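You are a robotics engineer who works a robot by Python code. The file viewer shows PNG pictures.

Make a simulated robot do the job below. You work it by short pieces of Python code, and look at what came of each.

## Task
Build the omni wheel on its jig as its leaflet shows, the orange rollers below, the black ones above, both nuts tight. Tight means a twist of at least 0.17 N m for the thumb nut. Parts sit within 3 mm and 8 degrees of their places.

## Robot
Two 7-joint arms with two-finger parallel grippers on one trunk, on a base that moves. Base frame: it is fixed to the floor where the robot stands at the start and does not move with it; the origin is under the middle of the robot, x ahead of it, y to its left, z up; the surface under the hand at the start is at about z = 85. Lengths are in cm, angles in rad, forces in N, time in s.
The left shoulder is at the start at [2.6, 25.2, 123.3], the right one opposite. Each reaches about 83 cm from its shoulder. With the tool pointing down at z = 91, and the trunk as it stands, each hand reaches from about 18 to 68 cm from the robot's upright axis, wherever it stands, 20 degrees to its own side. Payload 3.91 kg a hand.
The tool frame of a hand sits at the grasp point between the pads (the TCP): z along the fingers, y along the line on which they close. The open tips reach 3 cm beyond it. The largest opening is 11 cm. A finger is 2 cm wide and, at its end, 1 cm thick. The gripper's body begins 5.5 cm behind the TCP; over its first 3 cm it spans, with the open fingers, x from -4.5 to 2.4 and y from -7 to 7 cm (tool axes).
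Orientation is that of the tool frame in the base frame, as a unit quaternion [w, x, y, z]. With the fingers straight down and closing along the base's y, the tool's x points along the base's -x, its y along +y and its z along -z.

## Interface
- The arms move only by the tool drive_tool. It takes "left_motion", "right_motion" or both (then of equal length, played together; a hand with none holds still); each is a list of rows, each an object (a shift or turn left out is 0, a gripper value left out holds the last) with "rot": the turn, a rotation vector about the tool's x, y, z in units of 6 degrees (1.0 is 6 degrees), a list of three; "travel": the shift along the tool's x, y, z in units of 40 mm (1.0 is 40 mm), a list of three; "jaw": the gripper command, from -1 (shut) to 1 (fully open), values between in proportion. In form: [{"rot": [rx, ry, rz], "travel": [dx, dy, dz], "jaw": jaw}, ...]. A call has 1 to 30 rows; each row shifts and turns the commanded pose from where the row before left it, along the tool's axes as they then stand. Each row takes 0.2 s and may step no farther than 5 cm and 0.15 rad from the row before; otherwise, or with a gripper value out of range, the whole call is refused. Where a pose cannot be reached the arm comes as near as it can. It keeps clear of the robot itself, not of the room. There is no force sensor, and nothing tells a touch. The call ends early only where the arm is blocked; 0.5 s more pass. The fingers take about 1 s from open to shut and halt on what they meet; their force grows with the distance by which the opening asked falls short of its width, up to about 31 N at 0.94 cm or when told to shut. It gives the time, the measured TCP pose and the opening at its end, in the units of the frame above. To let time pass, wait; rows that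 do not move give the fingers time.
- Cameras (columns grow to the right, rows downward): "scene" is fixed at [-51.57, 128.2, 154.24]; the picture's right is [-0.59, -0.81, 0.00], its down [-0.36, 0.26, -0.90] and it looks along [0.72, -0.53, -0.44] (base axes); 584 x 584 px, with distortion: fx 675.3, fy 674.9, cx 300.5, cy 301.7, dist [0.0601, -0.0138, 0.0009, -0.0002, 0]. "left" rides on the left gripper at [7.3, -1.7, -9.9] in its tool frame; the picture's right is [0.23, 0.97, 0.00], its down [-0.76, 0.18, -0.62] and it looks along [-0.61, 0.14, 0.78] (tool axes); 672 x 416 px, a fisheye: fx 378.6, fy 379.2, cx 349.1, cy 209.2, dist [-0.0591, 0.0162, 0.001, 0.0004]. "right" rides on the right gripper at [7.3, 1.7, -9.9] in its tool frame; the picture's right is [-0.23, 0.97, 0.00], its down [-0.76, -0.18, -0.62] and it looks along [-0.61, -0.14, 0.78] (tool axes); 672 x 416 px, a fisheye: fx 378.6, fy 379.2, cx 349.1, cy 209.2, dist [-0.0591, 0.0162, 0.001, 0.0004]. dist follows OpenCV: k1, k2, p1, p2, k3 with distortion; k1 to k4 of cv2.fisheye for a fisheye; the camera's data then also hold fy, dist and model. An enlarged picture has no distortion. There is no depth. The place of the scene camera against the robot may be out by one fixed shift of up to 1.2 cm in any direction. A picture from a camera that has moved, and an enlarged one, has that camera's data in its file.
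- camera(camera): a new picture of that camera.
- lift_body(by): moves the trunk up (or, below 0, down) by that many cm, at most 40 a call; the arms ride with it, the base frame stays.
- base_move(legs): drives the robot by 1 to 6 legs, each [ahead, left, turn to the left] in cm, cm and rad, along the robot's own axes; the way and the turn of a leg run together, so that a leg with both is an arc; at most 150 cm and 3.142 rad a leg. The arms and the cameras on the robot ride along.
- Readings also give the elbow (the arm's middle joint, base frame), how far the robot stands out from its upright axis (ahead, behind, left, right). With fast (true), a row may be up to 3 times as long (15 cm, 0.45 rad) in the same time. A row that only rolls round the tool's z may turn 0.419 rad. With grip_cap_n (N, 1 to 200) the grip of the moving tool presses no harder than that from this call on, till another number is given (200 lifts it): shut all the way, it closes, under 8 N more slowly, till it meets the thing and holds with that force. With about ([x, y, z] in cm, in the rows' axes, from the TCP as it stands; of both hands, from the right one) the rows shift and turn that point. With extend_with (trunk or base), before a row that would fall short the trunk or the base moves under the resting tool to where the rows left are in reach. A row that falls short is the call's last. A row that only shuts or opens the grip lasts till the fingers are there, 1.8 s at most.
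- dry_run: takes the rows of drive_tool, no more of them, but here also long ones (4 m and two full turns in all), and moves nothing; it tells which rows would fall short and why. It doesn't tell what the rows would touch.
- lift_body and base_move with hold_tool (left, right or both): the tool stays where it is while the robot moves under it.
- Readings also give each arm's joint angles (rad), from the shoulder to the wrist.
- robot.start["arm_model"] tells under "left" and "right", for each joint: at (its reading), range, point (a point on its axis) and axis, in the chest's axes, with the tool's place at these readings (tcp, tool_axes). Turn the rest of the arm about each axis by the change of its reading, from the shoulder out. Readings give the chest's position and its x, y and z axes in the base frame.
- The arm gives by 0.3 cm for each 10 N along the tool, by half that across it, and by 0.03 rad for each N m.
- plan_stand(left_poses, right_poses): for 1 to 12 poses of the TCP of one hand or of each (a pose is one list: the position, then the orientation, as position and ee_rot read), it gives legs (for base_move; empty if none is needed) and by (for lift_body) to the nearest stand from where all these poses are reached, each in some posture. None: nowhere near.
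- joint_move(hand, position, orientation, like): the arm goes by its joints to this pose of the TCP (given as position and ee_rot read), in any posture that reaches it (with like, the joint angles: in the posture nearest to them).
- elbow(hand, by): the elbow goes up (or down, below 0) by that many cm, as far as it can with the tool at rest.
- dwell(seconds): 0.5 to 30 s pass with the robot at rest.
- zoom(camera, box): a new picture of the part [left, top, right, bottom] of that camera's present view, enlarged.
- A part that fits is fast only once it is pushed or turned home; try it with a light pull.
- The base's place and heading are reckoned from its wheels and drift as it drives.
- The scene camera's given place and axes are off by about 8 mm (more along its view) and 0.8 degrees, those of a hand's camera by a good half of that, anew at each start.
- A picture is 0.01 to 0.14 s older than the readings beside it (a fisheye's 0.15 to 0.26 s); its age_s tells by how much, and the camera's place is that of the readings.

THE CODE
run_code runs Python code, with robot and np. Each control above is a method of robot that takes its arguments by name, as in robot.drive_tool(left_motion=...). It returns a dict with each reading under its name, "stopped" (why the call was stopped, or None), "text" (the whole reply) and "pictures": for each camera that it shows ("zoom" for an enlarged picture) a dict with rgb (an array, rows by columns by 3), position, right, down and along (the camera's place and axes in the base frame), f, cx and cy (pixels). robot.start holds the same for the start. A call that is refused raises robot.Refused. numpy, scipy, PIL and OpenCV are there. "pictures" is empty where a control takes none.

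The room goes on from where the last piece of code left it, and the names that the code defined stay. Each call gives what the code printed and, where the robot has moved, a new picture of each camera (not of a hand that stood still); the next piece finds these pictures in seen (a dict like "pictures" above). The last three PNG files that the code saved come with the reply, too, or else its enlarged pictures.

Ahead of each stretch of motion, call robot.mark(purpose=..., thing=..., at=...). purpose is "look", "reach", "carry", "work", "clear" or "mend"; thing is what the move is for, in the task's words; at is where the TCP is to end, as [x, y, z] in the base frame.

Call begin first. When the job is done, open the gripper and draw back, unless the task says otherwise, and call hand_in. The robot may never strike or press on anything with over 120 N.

Request:
begin()

```text
The code runs in /workdir/runs/start0.
clock: 0.0
left_position: [30.85, 19.73, 121.58]
left_ee_rot: [0.001, -0.001, 1.0, 0.0]
left_width: 11.02
left_joint angles: [1.979, 0.826, -1.129, 2.232, -1.112, 1.929, -1.623]
left_elbow: [26.46, 47.8, 128.79]
right_position: [35.46, -8.78, 109.23]
right_ee_rot: [0.002, 0.0, 1.0, 0.0]
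right_width: 10.99
right_joint angles: [2.777, 0.14, -2.464, 2.103, -0.721, 0.745, -2.037]
right_elbow: [23.45, -28.11, 149.51]
trunk travel left (down, up): [-48.6, 2.8]
robot x, y, heading: [-0.13, -0.17, 0.001]
stands out: [40.6, 28.0, 55.2, 35.3]
chest position: [0.8, 0.03, 123.91]
chest axes: [[0.971, 0.0, -0.239], [0.0, 1.0, 0.0], [0.239, 0.0, 0.971]]
at 0 s; pictures: scene, right, left
```

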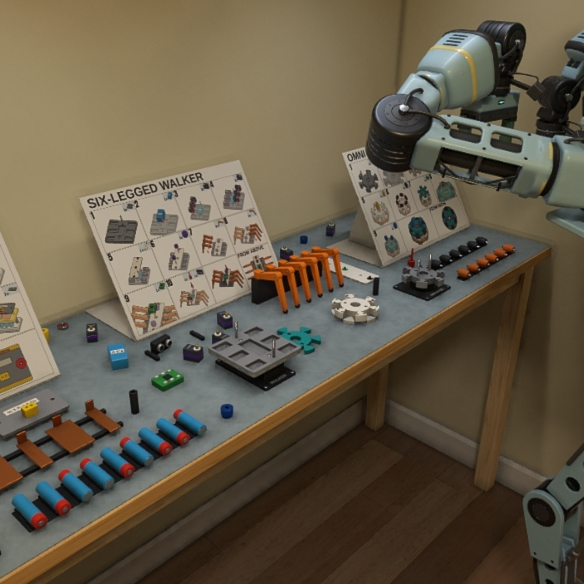

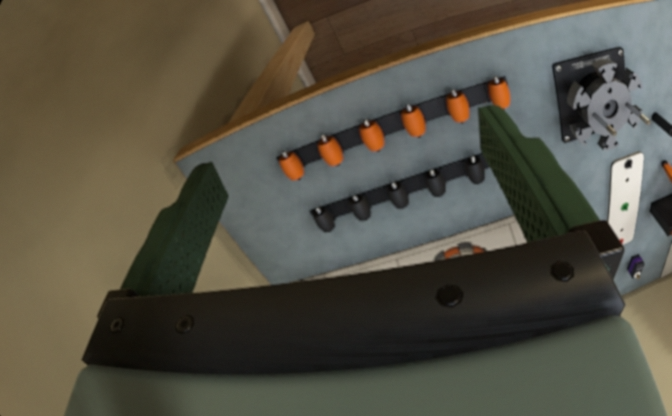

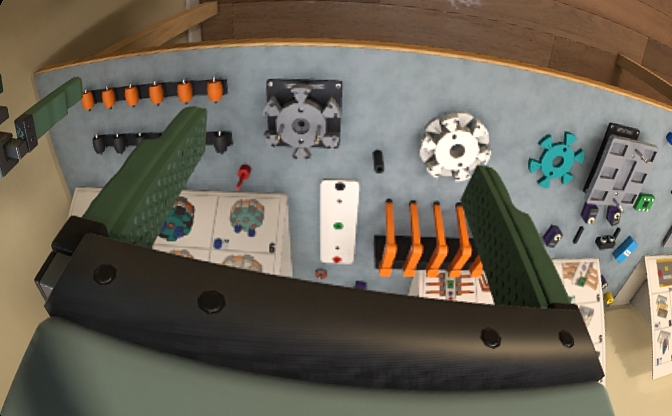

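```python
import numpy as np
from PIL import Image
print(robot.start.keys())
for k,v in robot.start['pictures'].items():
    print(k,{a:(b if a!='rgb' else b.shape) for a,b in v.items()})
print(robot.start['arm_model'])
z1=robot.zoom(camera='scene',box=[335,135,485,285])
z2=robot.zoom(camera='scene',box=[380,220,530,320])
z3=robot.zoom(camera='scene',box=[260,220,410,370])
print(z1['text'])
```

```text
dict_keys(['stopped', 'text', 'clock', 'left_position', 'left_ee_rot', 'left_width', 'left_joint angles', 'left_elbow', 'right_position', 'right_ee_rot', 'right_width', 'right_joint angles', 'right_elbow', 'trunk travel left (down, up)', 'robot x, y, heading', 'stands out', 'chest position', 'chest axes', 'pictures', 'arm_model'])
scene {'position': array([-51.57, 128.2 , 154.24]), 'right': array([-0.5885, -0.8085,  0.    ]), 'down': array([-0.3591,  0.2614, -0.8959]), 'along': array([ 0.7244, -0.5272, -0.4442]), 'f': 675.3, 'cx': 300.5, 'cy': 301.7, 'fy': 674.9, 'dist': array([ 0.0601, -0.0138,  0.0009, -0.0002,  0.    ]), 'model': 'radial', 'age_s': 0.105, 'rgb': (584, 584, 3)}
right {'position': array([ 28.16,  -6.95, 119.29]), 'right': array([2.285e-01, 9.736e-01, 1.000e-04]), 'down': array([ 0.76  , -0.1786,  0.625 ]), 'along': array([ 0.6084, -0.1428, -0.7807]), 'f': 378.6, 'cx': 349.1, 'cy': 209.2, 'fy': 379.2, 'dist': array([-0.0591,  0.0162,  0.001 ,  0.0004]), 'model': 'fisheye', 'age_s': 0.171, 'rgb': (416, 672, 3)}
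left {'position': array([ 23.59,  18.05, 131.63]), 'right': array([-0.2309,  0.973 , -0.0014]), 'down': array([0.7607, 0.1814, 0.6233]), 'along': array([ 0.6066,  0.1428, -0.7821]), 'f': 378.6, 'cx': 349.1, 'cy': 209.2, 'fy': 379.2, 'dist': array([-0.0591,  0.0162,  0.001 ,  0.0004]), 'model': 'fisheye', 'age_s': 0.221, 'rgb': (416, 672, 3)}
{'left': {'at': [1.97851, 0.82624, -1.12905, 2.2321, -1.1109, 1.92789, -1.62385], 'range': [[-1.15192, 2.96706], [-0.40143, 2.56563], [-2.56563, 2.56563], [0.03491, 2.51327], [-2.86234, 2.86234], [-2.00713, 2.00713], [-3.00197, 3.00197]], 'point': [[2.0, 18.2, 0.0], [2.0, 25.2, 0.0], [8.21, 32.54, 2.68], [24.03, 47.84, 10.91], [25.97, 39.26, 16.22], [25.26, 19.72, 23.59], [26.57, 19.72, 18.25]], 'axis': [[0.0, -1.0, 0.0], [-0.3965, 0.0, 0.918], [-0.6221, -0.7354, -0.2687], [0.6471, -0.2897, -0.7052], [0.0343, 0.9351, -0.3527], [0.9697, 0.0543, 0.2382], [-0.2386, 0.0013, 0.9711]], 'slides': [False, False, False, False, False, False, False], 'tcp': [29.79, 19.7, 5.14], 'tool_axes': [[-0.9711, -0.0012, -0.2386], [-0.0009, 1.0, -0.0016], [0.2386, -0.0013, -0.9711]]}, 'right': {'at': [2.7763, 0.13945, -2.46458, 2.10399, -0.72117, 0.74491, -2.0375], 'range': [[-1.15192, 2.96706], [-0.40143, 2.56563], [-2.56563, 2.56563], [0.03491, 2.51327], [-2.86234, 2.86234], [-2.00713, 2.00713], [-3.00197, 3.00197]], 'point': [[2.0, -18.2, 0.0], [2.0, -25.2, 0.0], [5.53, -26.59, 9.23], [16.05, -27.96, 30.19], [22.78, -21.43, 25.99], [32.68, -8.8, 12.63], [34.01, -8.8, 7.29]], 'axis': [[0.0, -1.0, 0.0], [0.934, 0.0, -0.3572], [0.3537, -0.139, 0.925], [-0.5464, 0.7719, 0.3249], [0.4741, 0.6049, -0.6398], [-0.8662, 0.4507, -0.2157], [0.2415, -0.0003, -0.9704]], 'slides': [False, False, False, False, False, False, False], 'tcp': [37.27, -8.8, -5.81], 'tool_axes':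 [[-0.9704, 0.0009, -0.2415], [0.0009, 1.0, -0.0001], [0.2415, -0.0003, -0.9704]]}}
3.90 times; it has an f, cx and cy of its own
at 0 s; pictures: 002_zoom.png, 003_zoom.png, 004_zoom.png
```

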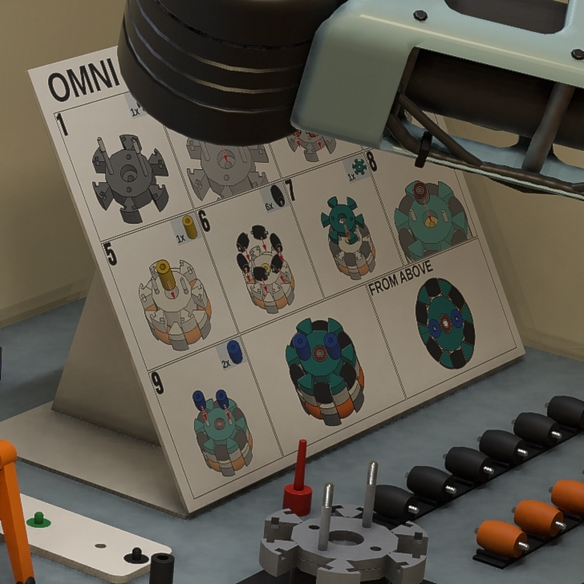

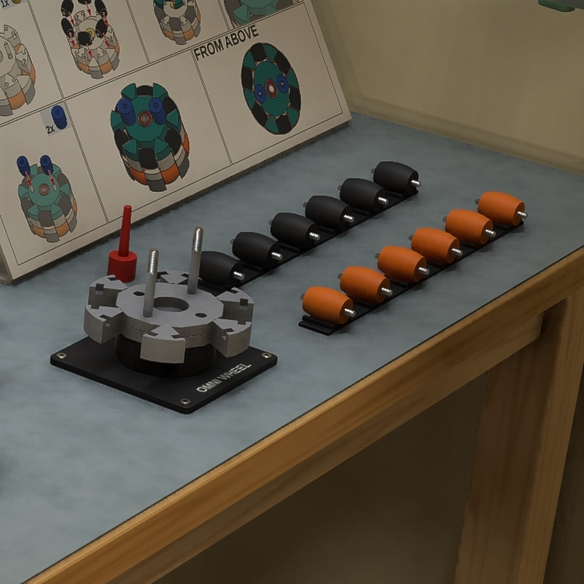

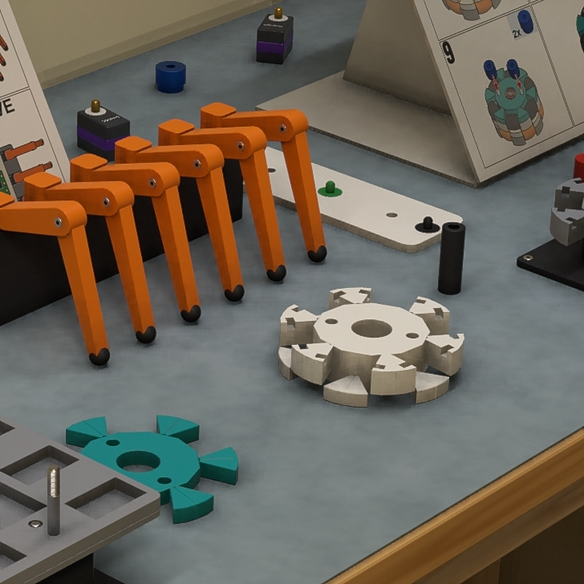

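```python
z1=robot.zoom(camera='scene',box=[345,160,415,230])
z2=robot.zoom(camera='scene',box=[400,160,470,230])
z3=robot.zoom(camera='scene',box=[365,205,445,275])
```

```text
at 0 s; pictures: 005_zoom.png, 006_zoom.png, 007_zoom.png
```

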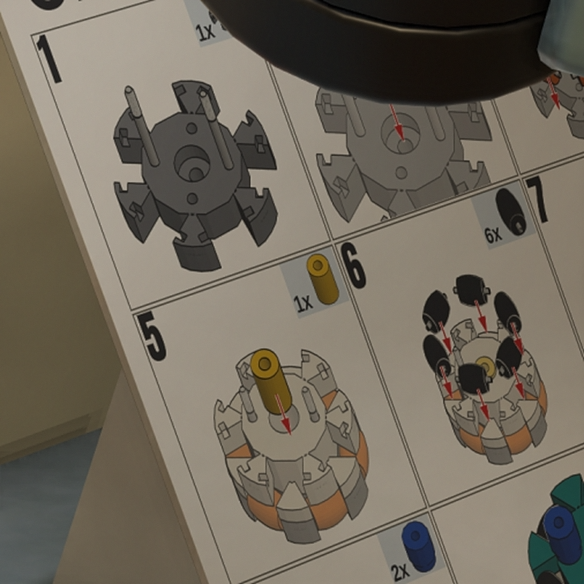

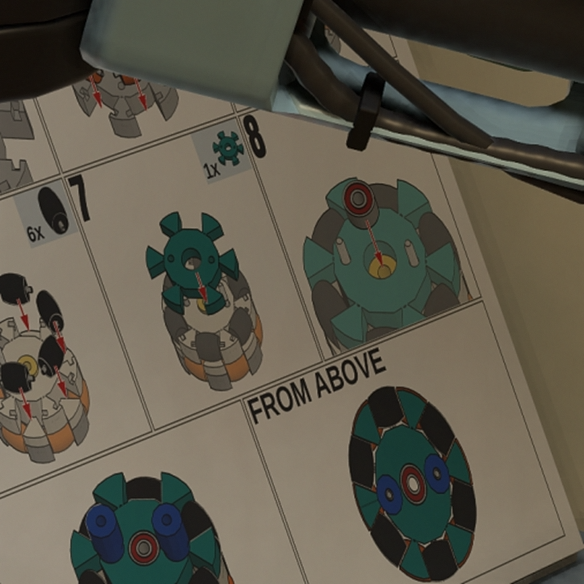

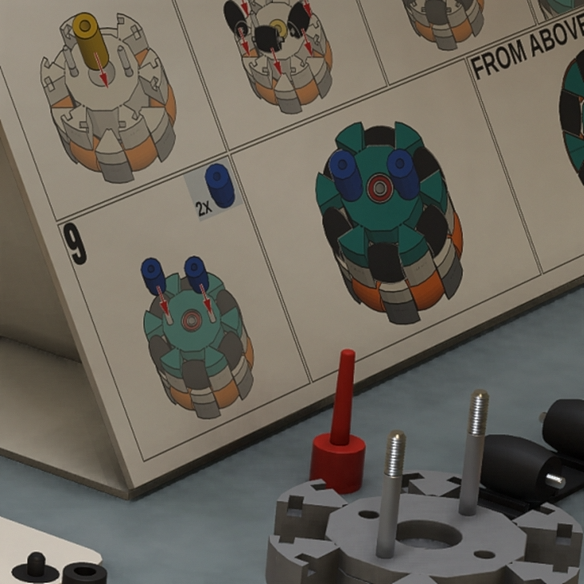

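```python
z1=robot.zoom(camera='left',box=[220,60,400,200])
z2=robot.zoom(camera='left',box=[130,170,330,290])
z3=robot.zoom(camera='left',box=[400,90,600,220])
```

```text
at 0 s; pictures: 008_zoom.png, 009_zoom.png, 010_zoom.png
```

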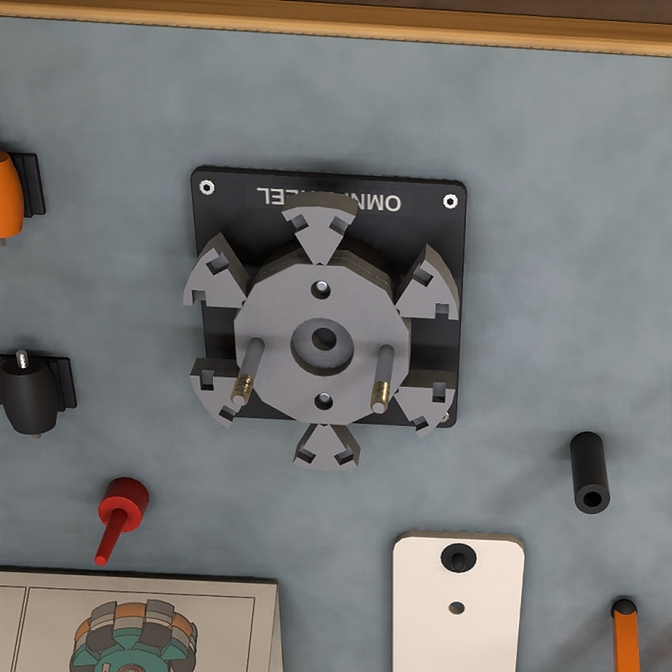

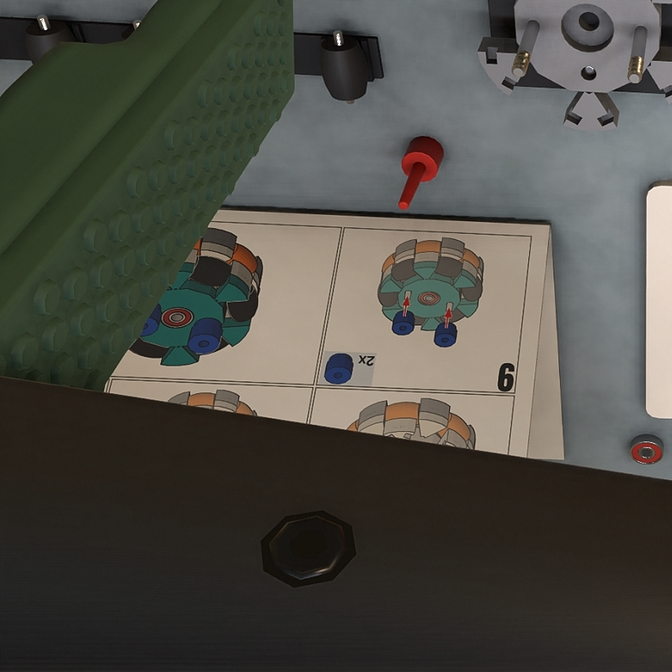

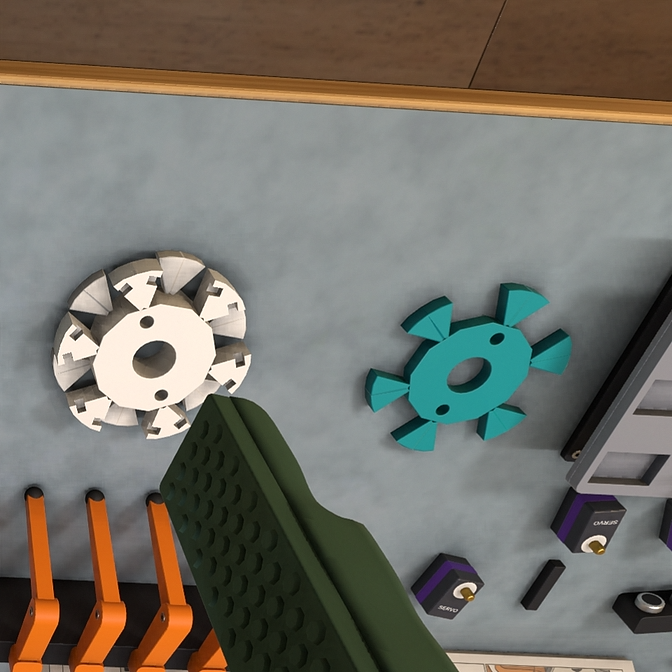

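```python
z1=robot.zoom(camera='scene',box=[0,290,150,440])
z2=robot.zoom(camera='scene',box=[120,290,270,440])
z3=robot.zoom(camera='scene',box=[0,400,184,584])
```

```text
at 0 s; pictures: 011_zoom.png, 012_zoom.png, 013_zoom.png
```

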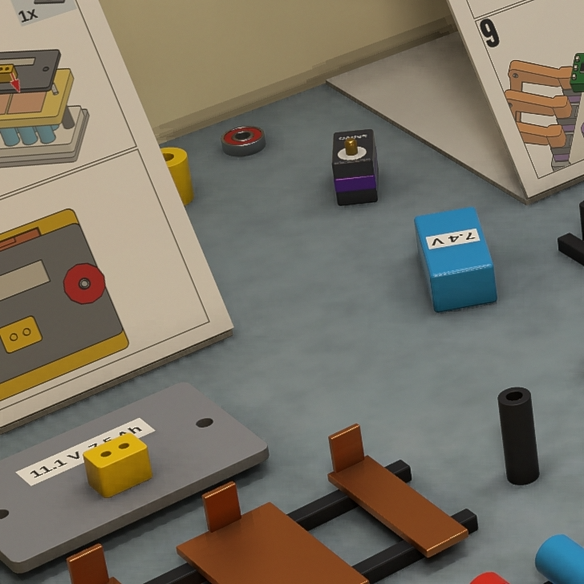

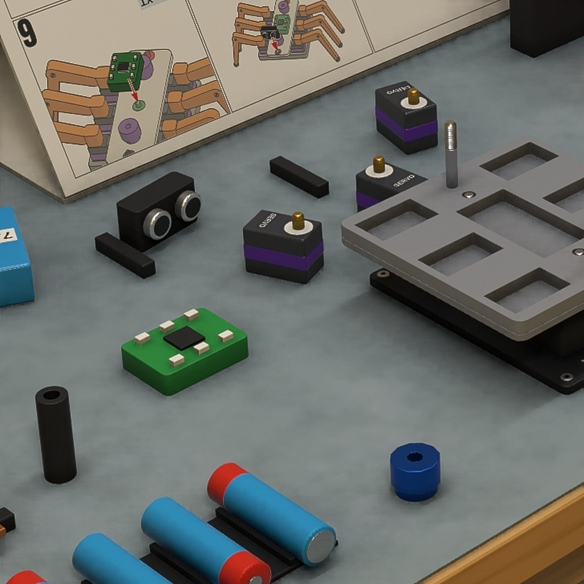

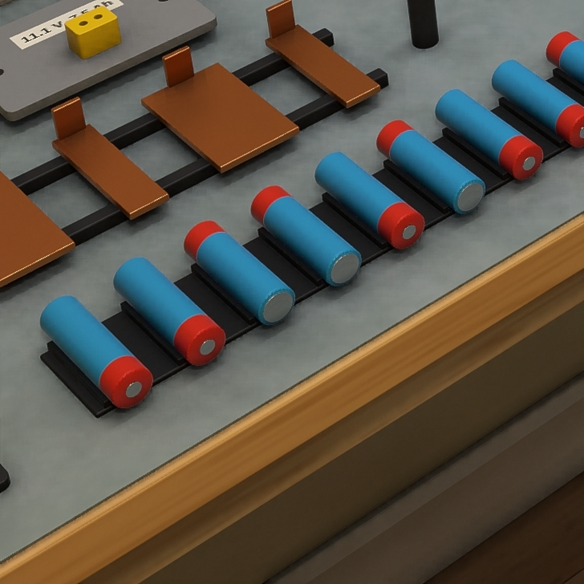

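```python
z1=robot.zoom(camera='scene',box=[260,200,360,300])
z2=robot.zoom(camera='scene',box=[80,150,280,350])
z3=robot.zoom(camera='left',box=[500,110,672,330])
```

```text
at 0 s; pictures: 014_zoom.png, 015_zoom.png, 016_zoom.png
```

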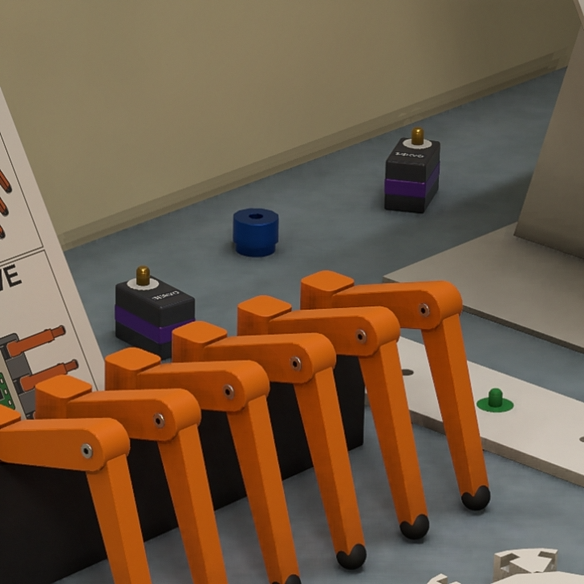

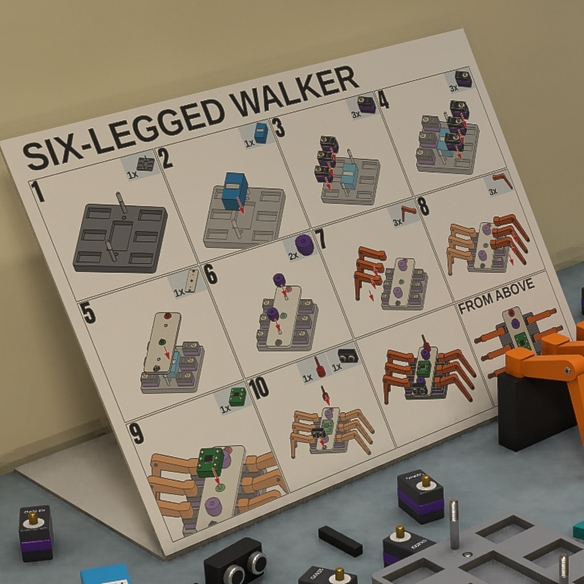

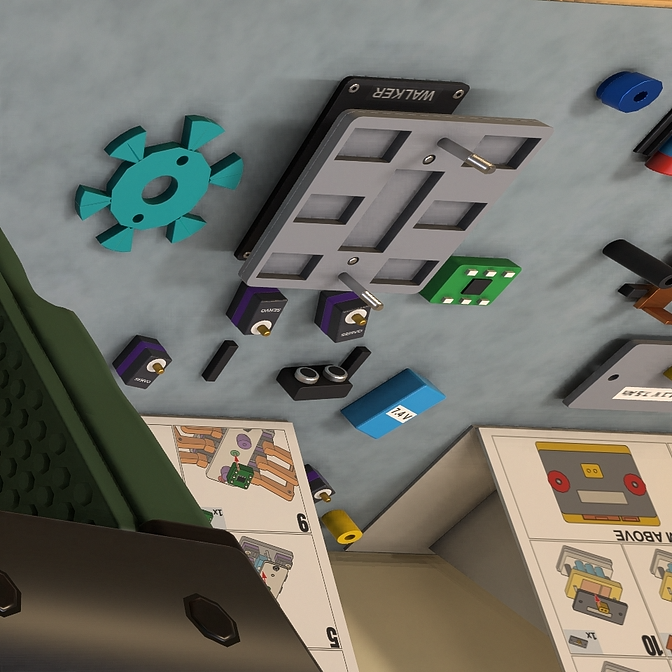

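```python
import cv2
from scipy.spatial.transform import Rotation as R
np.set_printoptions(precision=3,suppress=True,linewidth=150)
def ray(p,u,v):
    f=p['f'];fy=p.get('fy',f)
    m=p.get('model',None)
    if m=='fisheye':
        K=np.array([[f,0,p['cx']],[0,fy,p['cy']],[0,0,1.]])
        x,y=cv2.fisheye.undistortPoints(np.array([[[u,v]]],float),K,np.array(p['dist'],float))[0,0]
    elif m=='radial':
        K=np.array([[f,0,p['cx']],[0,fy,p['cy']],[0,0,1.]])
        x,y=cv2.undistortPoints(np.array([[[u,v]]],float),K,np.array(p['dist'],float))[0,0]
    else:
        x,y=(u-p['cx'])/f,(v-p['cy'])/fy
    d=x*np.array(p['right'])+y*np.array(p['down'])+np.array(p['along'])
    return np.array(p['position'],float),d/np.linalg.norm(d)
def onz(p,u,v,z):
    o,d=ray(p,u,v);return o+d*(z-o[2])/d[2]
def proj(p,X):
    X=np.atleast_2d(np.array(X,float))-np.array(p['position'])
    c=np.stack([X@np.array(p['right']),X@np.array(p['down']),X@np.array(p['along'])],1)
    f=p['f'];fy=p.get('fy',f);m=p.get('model',None)
    K=np.array([[f,0,p['cx']],[0,fy,p['cy']],[0,0,1.]])
    if m=='fisheye':
        return cv2.fisheye.projectPoints(c[None],np.zeros(3),np.zeros(3),K,np.array(p['dist'],float))[0][0]
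    if m=='radial':
        return cv2.projectPoints(c,np.zeros(3),np.zeros(3),K,np.array(p['dist'],float))[0][:,0]
    return np.stack([f*c[:,0]/c[:,2]+p['cx'],fy*c[:,1]/c[:,2]+p['cy']],1)
def tri(*obs):
    A=np.zeros((3,3));b=np.zeros(3);rs=[]
    for p,u,v in obs:
        o,d=ray(p,u,v);M=np.eye(3)-np.outer(d,d);A+=M;b+=M@o;rs.append((o,M))
    X=np.linalg.solve(A,b)
    return X,[float(np.linalg.norm(M@(X-o))) for o,M in rs]
S0=robot.start['pictures']['scene'];L0=robot.start['pictures']['left'];R0=robot.start['pictures']['right']
print({a:b for a,b in z1['pictures']['zoom'].items() if a!='rgb'})
for n,uv,z in [('bearing2',(62,326),85.5),('yellow',(45,340),85),('nut1',(304,242),85),('nut2',(227,416),85),('white',(355,303),87),('teal',(297,338),85.7),('jig',(423,273),88.5),('or0',(464,273),86.5),('or5',(508,248),86.5),('bl0',(436,264),86.5),('bl5',(482,241),86.5),('corner',(551,247),85)]:
    print(n,onz(S0,*uv,z))
for n,uv,z in [('bearing1',(321,273),85.5),('white',(457,150),87),('teal',(556,161),85.7),('jig',(301,125),88.5),('or0',(215,91),86.5),('or5',(88,100),86.5),('bl0',(222,142),86.5),('bl5',(99,145),86.5),('corner',(35,71),85)]:
    print('L',n,onz(L0,*uv,z))
for n,uv,z in [('jig',(611,107),88.5),('or0',(499,94),86.5),('or5',(292,166),86.5),('bl5',(323,219),86.5),('corner',(177,158),85)]:
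    print('R',n,onz(R0,*uv,z))
import os;print(os.listdir('.'))
```

```text
{'position': array([-51.57, 128.2 , 154.24]), 'right': array([-0.589, -0.808,  0.   ]), 'down': array([-0.359,  0.261, -0.896]), 'along': array([ 0.724, -0.527, -0.444]), 'f': 3947.1, 'cx': 236.5, 'cy': 594.1, 'age_s': 0.105}
bearing2 [80.952 94.347 85.5  ]
yellow [77.948 98.898 85.   ]
nut1 [91.306 23.002 85.   ]
nut2 [33.036 82.235 85.   ]
white [50.399 38.944 87.   ]
teal [47.006 57.351 85.7  ]
jig [50.905 17.374 88.5  ]
or0 [48.098  5.891 86.5  ]
or5 [ 52.429 -16.084  86.5  ]
bl0 [56.098  7.3   86.5  ]
bl5 [ 59.948 -14.567  86.5  ]
corner [ 48.317 -29.211  85.   ]
L bearing1 [75.043 24.914 85.5  ]
L white [44.489 38.376 87.   ]
L teal [42.062 56.178 85.7  ]
L jig [45.217 16.862 88.5  ]
L or0 [43.374  4.551 86.5  ]
L or5 [ 47.144 -17.351  86.5  ]
L bl0 [50.998  6.111 86.5  ]
L bl5 [ 55.087 -16.024  86.5  ]
L corner [ 43.327 -31.018  85.   ]
R jig [45.064 17.394 88.5  ]
R or0 [43.121  4.48  86.5  ]
R or5 [ 46.829 -17.372  86.5  ]
R bl5 [ 54.421 -16.158  86.5  ]
R corner [ 43.138 -30.605  85.   ]
['now.json', '.link', '.new', '.mark', '.shown', 'printed.txt', 'pics']
at 0 s; pictures: none, as the robot has not moved
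```

```python
PIC={}
def Z(cam,box,name=None):
    r=robot.zoom(camera=cam,box=[float(b) for b in box]);p=r['pictures']['zoom'];p['cam']=cam
    if name: PIC[name]=p
    return p
a=Z('left',[250,68,360,178],'L0jig')
b=Z('right',[555,50,665,160],'R0jig')
c=Z('scene',[385,240,460,315],'S0jig')
for p in (a,b,c): print({k:v for k,v in p.items() if k!='rgb'},p['rgb'].shape)
print(open('now.json').read()[:1500]); print(os.listdir('pics'))
```

```text
{'position': array([ 23.59,  18.05, 131.63]), 'right': array([-0.231,  0.973, -0.001]), 'down': array([0.761, 0.181, 0.623]), 'along': array([ 0.607,  0.143, -0.782]), 'f': 2080.4, 'cx': 601.2, 'cy': 843.8, 'age_s': 0.221, 'cam': 'left'} (672, 672, 3)
{'position': array([ 28.16,  -6.95, 119.29]), 'right': array([0.229, 0.974, 0.   ]), 'down': array([ 0.76 , -0.179,  0.625]), 'along': array([ 0.608, -0.143, -0.781]), 'f': 972.9, 'cx': -605.2, 'cy': 729.2, 'age_s': 0.171, 'cam': 'right'} (672, 672, 3)
{'position': array([-51.57, 128.2 , 154.24]), 'right': array([-0.589, -0.808,  0.   ]), 'down': array([-0.359,  0.261, -0.896]), 'along': array([ 0.724, -0.527, -0.444]), 'f': 5264.2, 'cx': -657.0, 'cy': 480.7, 'age_s': 0.105, 'cam': 'scene'} (584, 584, 3)
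{"scene": "pics/001_scene", "right": "pics/001_right", "left": "pics/001_left"}
['011_zoom.png', '001_scene.png', '001_right.png', '007_zoom.json', '012_zoom.json', '004_zoom.png', '013_zoom.json', '008_zoom.png', '000_scene.png', '003_zoom.json', '017_zoom.json', '005_zoom.png', '000_left.json', '001_right.json', '000_left.png', '015_zoom.json', '002_zoom.json', '018_zoom.png', '000_scene.json', '012_zoom.png', '011_zoom.json', '007_zoom.png', '010_zoom.json', '014_zoom.json', '008_zoom.json', '009_zoom.png', '000_right.png', '014_zoom.png', '016_zoom.json', '001_left.png', '016_zoom.png', '001_left.json', '018_zoom.json', '006_zoom.json', '006_zoom.png', '004_zoom.json', '019_zoom.json', '010_zoom.png', '013_zoom.png', '003_zoom.png', '017_zoom.png', '009_zoom.json', '002_zoom.png', '019_zoom.png', '005_zoom.json', '015_zoom.png', '001_scene.json', '000_right.json']
at 0 s; pictures: 017_zoom.png, 018_zoom.png, 019_zoom.png
```

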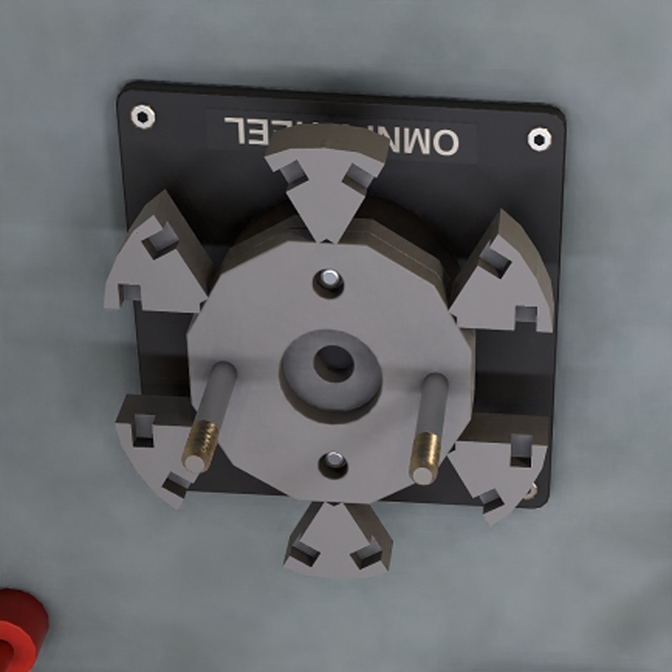

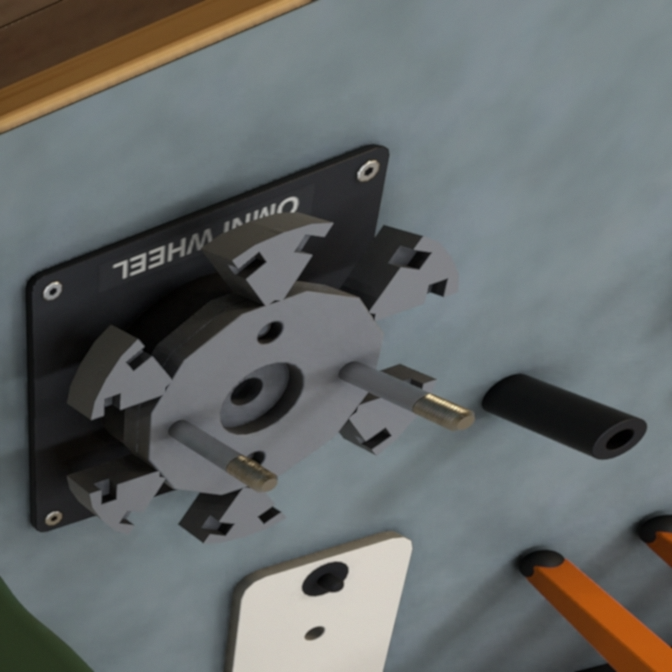

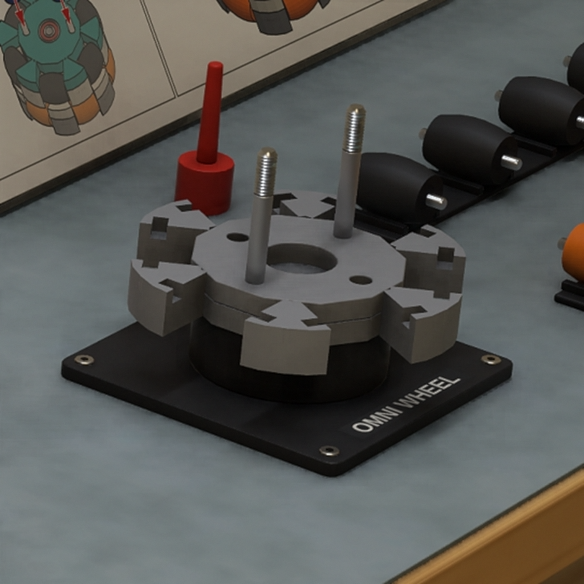

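```python
a,b,c=PIC['L0jig'],PIC['R0jig'],PIC['S0jig']
F={'scrFR':((143,117),(52,290),(491,359)),'scrFL':((540,139),(368,170),(329,451)),'tipR':((195,463),(267,481),(356,107)),'tipL':((423,473),(463,420),(267,151)),
'baseR':((223,371),(178,430),(343,234)),'baseL':((435,383),(348,373),(256,279)),'holeF':((329,283),(270,332),(362,280)),'bore':((331,376),(262,397),(301,258))}
for n,(u,v,w) in F.items():
    X,e=tri((a,*u),(b,*v)); print(n,X,np.round(e,2),'scene px resid',proj(c,X)[0]-w)
d=Z('right',[440,60,530,150],'R0or0')
e=Z('left',[150,60,250,160],'L0or0')
f=Z('scene',[445,245,505,305],'S0or0')
```

```text
scrFR [41.489 11.862 85.743] [0.08 0.08] scene px resid [151.532  40.273]
scrFL [39.952 20.481 85.819] [0.04 0.04] scene px resid [153.75   39.113]
tipR [45.467 14.613 93.192] [0.09 0.09] scene px resid [149.265  44.221]
tipL [44.643 19.218 93.237] [0.04 0.04] scene px resid [150.685  43.536]
baseR [45.453 14.589 89.181] [0. 0.] scene px resid [150.174  39.802]
baseL [44.675 19.198 89.17 ] [0.01 0.01] scene px resid [148.94   41.205]
holeF [42.883 16.556 89.094] [0.04 0.04] scene px resid [149.58   41.045]
bore [44.998 16.93  89.11 ] [0.05 0.05] scene px resid [149.052  41.806]
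at 0 s; pictures: 020_zoom.png, 021_zoom.png, 022_zoom.png
```

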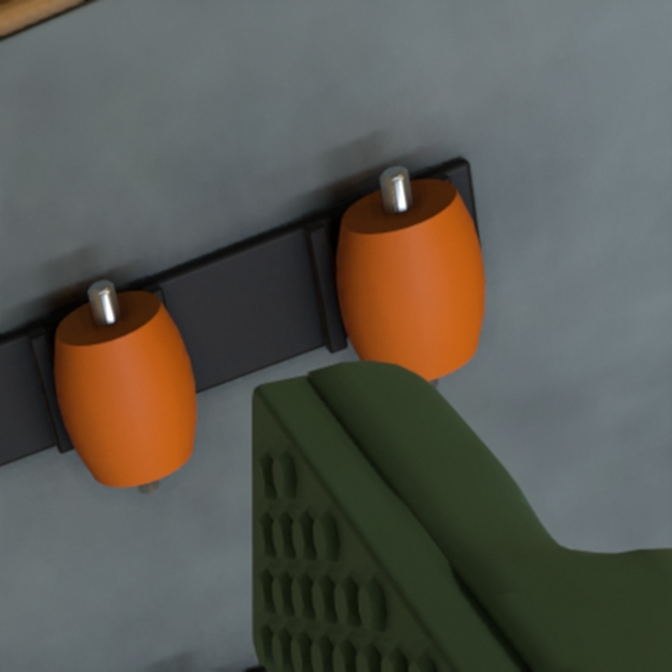

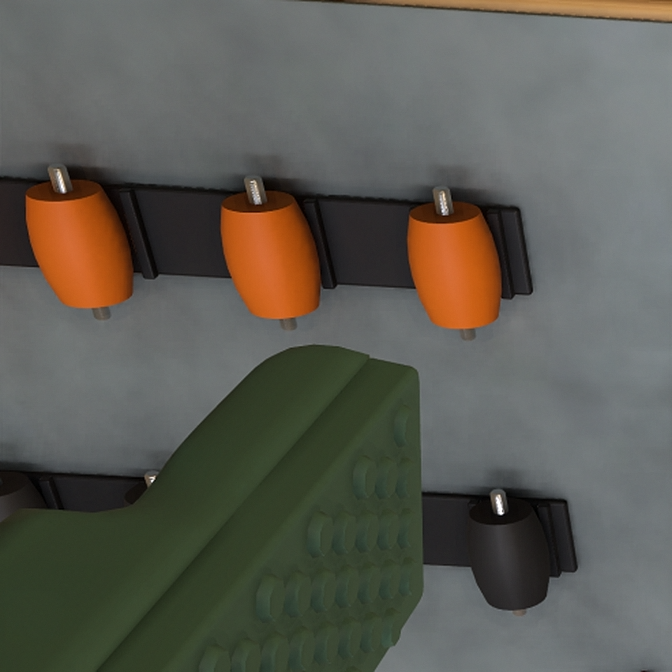

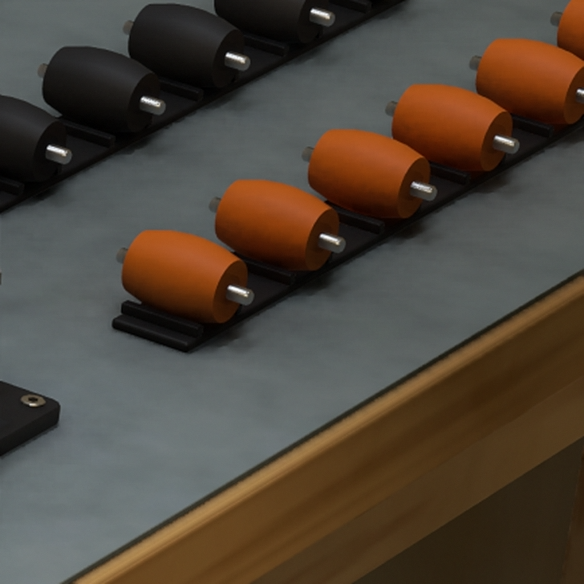

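```python
from PIL import ImageDraw
def rectify(p,center,z,half,ang=0,res=0.01,name=None,grid=None):
    # top view of plane z; image up = direction ang (from +x), image right = -left
    n=int(2*half/res);s=(np.arange(n)-n/2+0.5)*res
    ex=np.array([np.cos(ang),np.sin(ang),0]);ey=np.array([-np.sin(ang),np.cos(ang),0])
    U,V=np.meshgrid(s,s)
    X=np.array([center[0],center[1],z])+(-V)[...,None]*ex+(-U)[...,None]*ey
    uv=proj(p,X.reshape(-1,3)).reshape(n,n,2).astype(np.float32)
    im=cv2.remap(p['rgb'],uv[...,0],uv[...,1],cv2.INTER_CUBIC)
    if grid:
        im=im.copy()
        for k in np.arange(-np.floor(half/grid)*grid,half,grid):
            i=int(round(n/2+k/res))
            if 0<=i<n:
                col=np.array([0,255,0]) if abs(k)>1e-6 else np.array([255,0,255])
                im[i,:]=0.6*im[i,:]+0.4*col;im[:,i]=0.6*im[:,i]+0.4*col
    if name: Image.fromarray(im).save(name)
    return im
ang0=np.arctan2(19.198-14.589,44.675-45.453)-np.pi/2;print(np.degrees(ang0))
rectify(a,(45.05,16.9),89.15,5.5,ang0,0.01,'r1.png',grid=1.0)
d,e=PIC['R0or0'],PIC['L0or0']
print(tri((d,394,175),(e,442,192)),tri((d,398,208),(e,445,212)),tri((d,102,288),(e,253,182)),tri((d,106,320),(e,257,202)),tri((d,150,487),(e,289,324)))
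rectify(e,(43.5,3),86.55,4,ang0,0.01,'r2.png',grid=1.0);
```

```text
9.581218034525438
(array([41.43 ,  4.252, 86.504]), [0.0843174690981516, 0.08431746909815191]) (array([41.922,  4.32 , 86.519]), [0.06045849306810374, 0.06045849306809831]) (array([42.19 , -0.145, 86.543]), [0.11423896385801854, 0.11423896385801008]) (array([42.707, -0.103, 86.507]), [0.08533701963151386, 0.08533701963148728]) (array([45.709,  0.47 , 86.518]), [0.051385789684532744, 0.05138578968453071])
at 0 s; pictures: r1.png, r2.png
```

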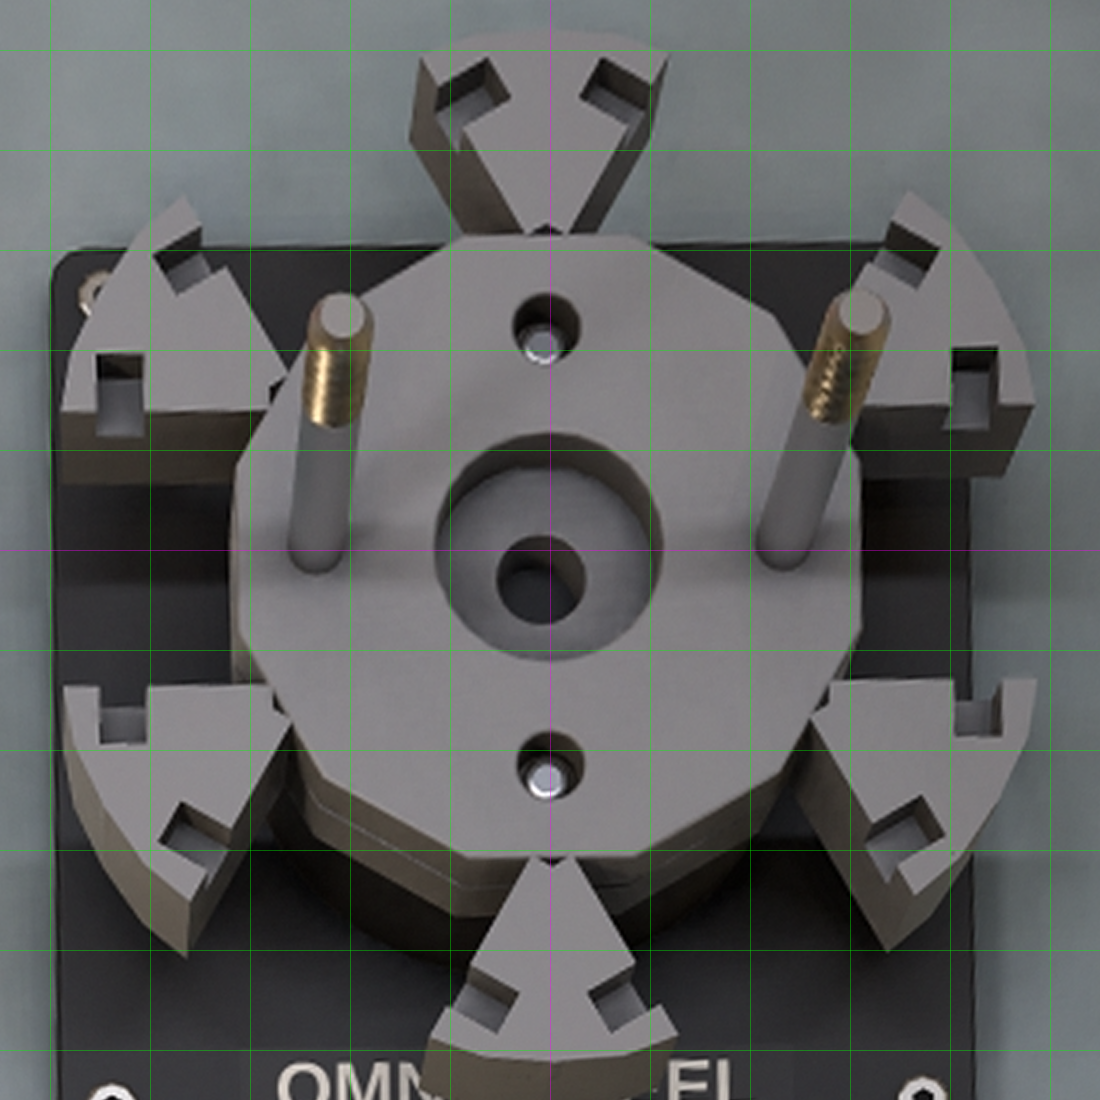

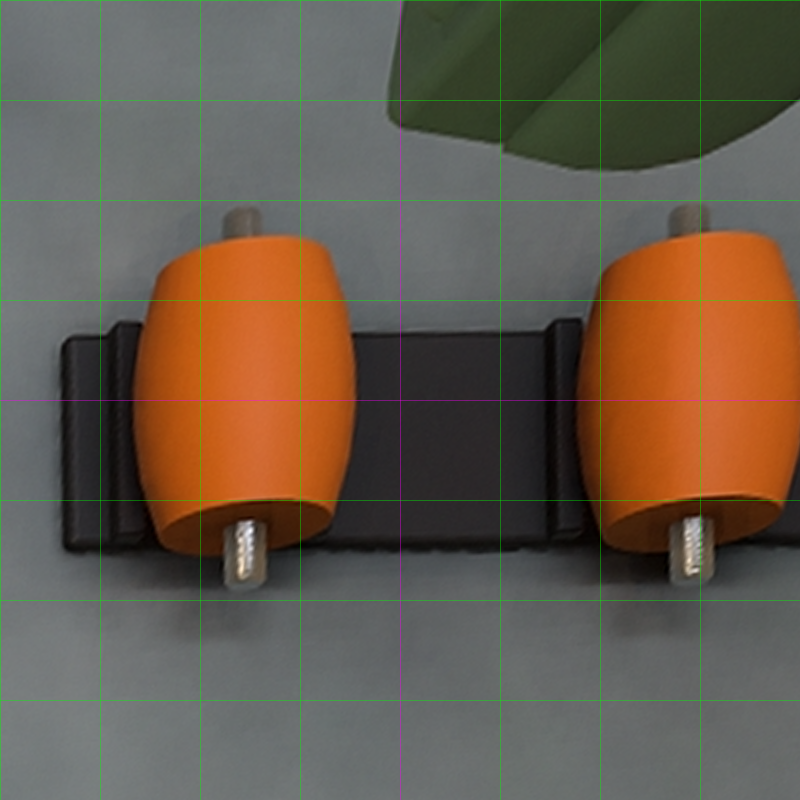

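```python
a=Z('left',[280,220,400,310],'L0b1')
b=Z('left',[560,230,672,330],'L0yel')
c=Z('scene',[20,300,110,360],'S0yel')
```

```text
at 0 s; pictures: 023_zoom.png, 024_zoom.png, 025_zoom.png
```

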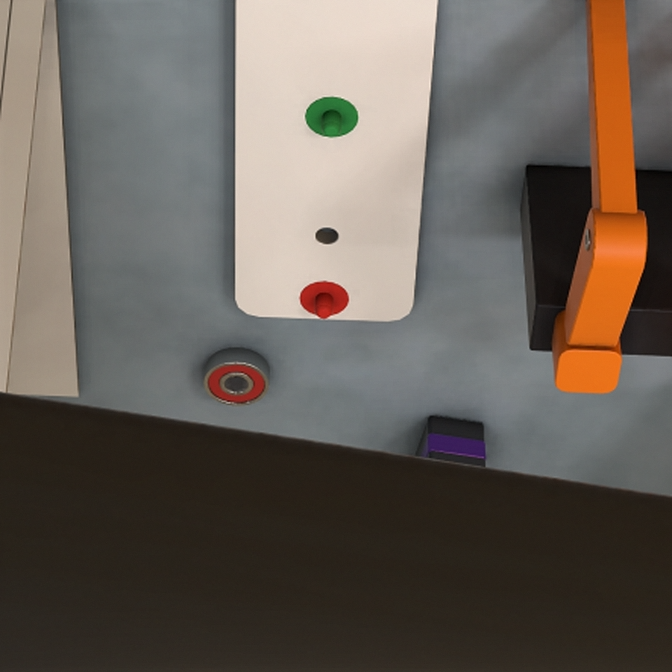

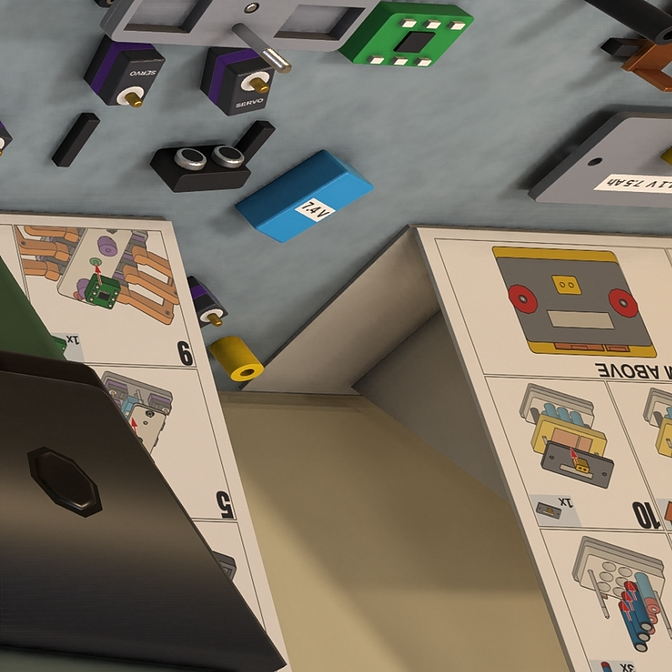

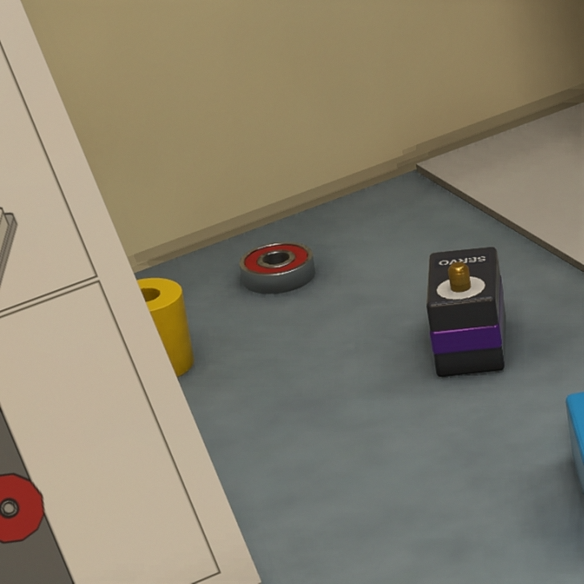

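```python
a=Z('left',[402,95,512,205],'L0white')
b=Z('left',[505,110,605,210],'L0teal')
c=Z('scene',[270,275,385,365],'S0wt')
```

```text
at 0 s; pictures: 026_zoom.png, 027_zoom.png, 028_zoom.png
```

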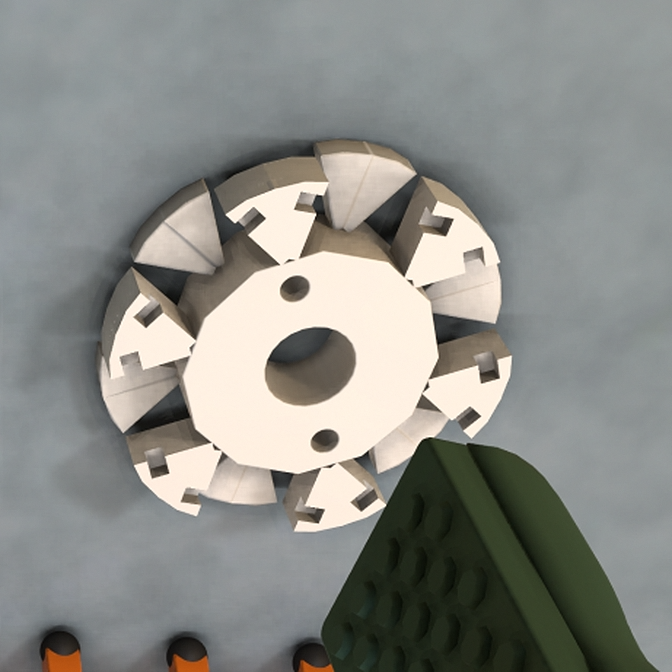

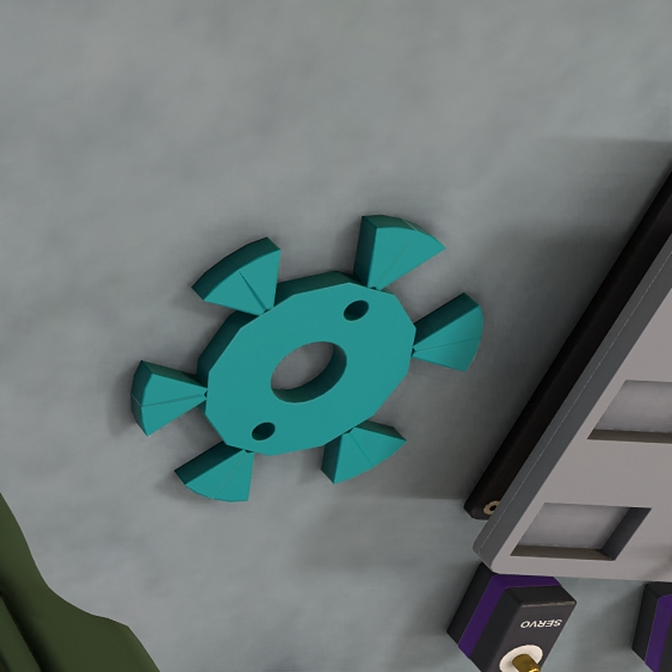

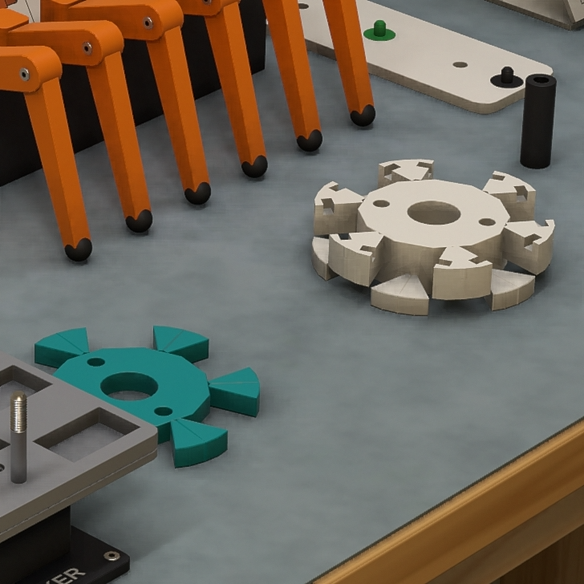

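```python
from scipy.optimize import least_squares
Lj,Rj,Sj=PIC['L0jig'],PIC['R0jig'],PIC['S0jig']
Lw,Lt,Swt,Ly,Sy,Lb=PIC['L0white'],PIC['L0teal'],PIC['S0wt'],PIC['L0yel'],PIC['S0yel'],PIC['L0b1']
tracks={n:[(Lj,*u),(Rj,*v),(Sj,*w)] for n,(u,v,w) in F.items()}
tracks['wC']=[(Lw,310,366),(Swt,434,211)]
tracks['wH1']=[(Lw,294,288),(Swt,487,222)]
tracks['wH2']=[(Lw,324,440),(Swt,381,203)]
tracks['tC']=[(Lt,309,372),(Swt,129,384)]
tracks['tH1']=[(Lt,355,310),(Swt,163,411)]
tracks['tH2']=[(Lt,263,431),(Swt,96,362)]
tracks['wscr']=[(Lt,490,508),]
del tracks['wscr']
tracks['yel']=[(Ly,246,372),(Sy,146,296)]
tracks['servotip']=[(Ly,218,321),(Sy,458,268)]
tracks['green']=[(Lb,332,117),(Swt,379,33)]
tracks['or0']=[(PIC['R0or0'],394,175),(PIC['L0or0'],442,192),(PIC['S0or0'],248,297)]
tracks['or1']=[(PIC['R0or0'],102,288),(PIC['L0or0'],253,182),(PIC['S0or0'],338,245)]
def adj(p,x):
    q=dict(p);Rm=R.from_rotvec(x[:3]).as_matrix()
    for k in('right','down','along'):q[k]=Rm@np.array(p[k])
    q['position']=np.array(p['position'])+x[3:6];return q
def res(x):
    r=[]
    for n,t in tracks.items():
        ob=[(adj(p,x) if p['cam']=='scene' else p,u,v) for p,u,v in t]
        X,e=tri(*ob)
        for p,u,v in ob:
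            o,d=ray(p,u,v);r+=list(np.cross(d,X-o)/0.1)
    return np.r_[r,x[:3]/0.015,x[3:]/1.0]
sol=least_squares(res,np.zeros(6));xs=sol.x;print(np.degrees(xs[:3]),xs[3:])
for n,t in tracks.items():
    X,e=tri(*[(adj(p,xs) if p['cam']=='scene' else p,u,v) for p,u,v in t]);print(n,X,np.round(e,2))
S=adj(S0,xs)
print('b2',onz(adj(Sy,xs),276,258,85.95),'b1',onz(Lb,237,383,85.95),'nut1',onz(S,304,237.5,86.8),'nut2',onz(S,227,407,86.8))
for n,uv,z in [('omni easel FL',(384,266),85.2),('omni FR',(470,226),85.2),('omni plate BL',(326,247),85.2),('walker FL',(137,342),85.2),('walker plate BL',(84,311),85.2),('walker FR',(283,280),85.2),('batt FR',(60,376),85.2),('servoA',(332,230),87),('servoB',(286,252),87),('servoC',(92,333),87),('wall1',(350,214),85.2),('wall2',(50,323),85.2),('edge1',(551,247),85.2),('edge2',(0,575),85.2)]:
    print(n,onz(S,*uv,z))
```

```text
[-0.503  0.819 -0.949] [-0.559 -0.898 -0.545]
scrFR [41.489 11.862 85.74 ] [0.08 0.07 0.  ]
scrFL [39.972 20.51  85.739] [0.05 0.04 0.02]
tipR [45.458 14.605 93.249] [0.07 0.12 0.05]
tipL [44.654 19.223 93.25 ] [0.03 0.06 0.03]
baseR [45.466 14.598 89.144] [0.01 0.01 0.01]
baseL [44.665 19.193 89.159] [0.01 0.03 0.03]
holeF [42.872 16.549 89.095] [0.05 0.03 0.02]
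bore [44.987 16.923 89.119] [0.06 0.05 0.01]
wC [44.43  38.319 87.503] [0.02 0.02]
wH1 [42.49  37.046 87.426] [0.01 0.01]
wH2 [46.414 39.606 87.448] [0.01 0.01]
tC [41.953 56.358 86.146] [0.02 0.02]
tH1 [39.64  56.441 86.059] [0. 0.]
tH2 [44.303 56.289 86.069] [0.01 0.01]
yel [71.101 96.597 87.728] [0.04 0.04]
servotip [65.774 88.898 88.53 ] [0.05 0.05]
green [62.924 25.611 85.842] [0. 0.]
or0 [41.42   4.248 86.514] [0.08 0.09 0.01]
or1 [42.207 -0.144 86.509] [0.12 0.11 0.01]
b2 [74.42  91.708 85.95 ] b1 [75.058 25.033 85.95 ] nut1 [83.77  22.426 86.8  ] nut2 [29.143 80.176 86.8  ]
omni easel FL [59.73  15.248 85.2  ]
omni FR [ 66.597 -25.437  85.2  ]
omni plate BL [78.066 19.289 85.2  ]
walker FL [60.426 82.007 85.2  ]
walker plate BL [79.309 85.484 85.2  ]
walker FR [67.582 41.055 85.2  ]
batt FR [57.135 98.466 85.2  ]
servoA [83.471 12.853 87.   ]
servoB [77.872 32.728 87.   ]
servoC [65.877 88.821 87.   ]
wall1 [94.634 -3.479 85.2  ]
wall2 [78.12  93.134 85.2  ]
edge1 [ 43.093 -30.604  85.2  ]
edge2 [ 17.636 119.55   85.2  ]
at 0 s; pictures: none, as the robot has not moved
```

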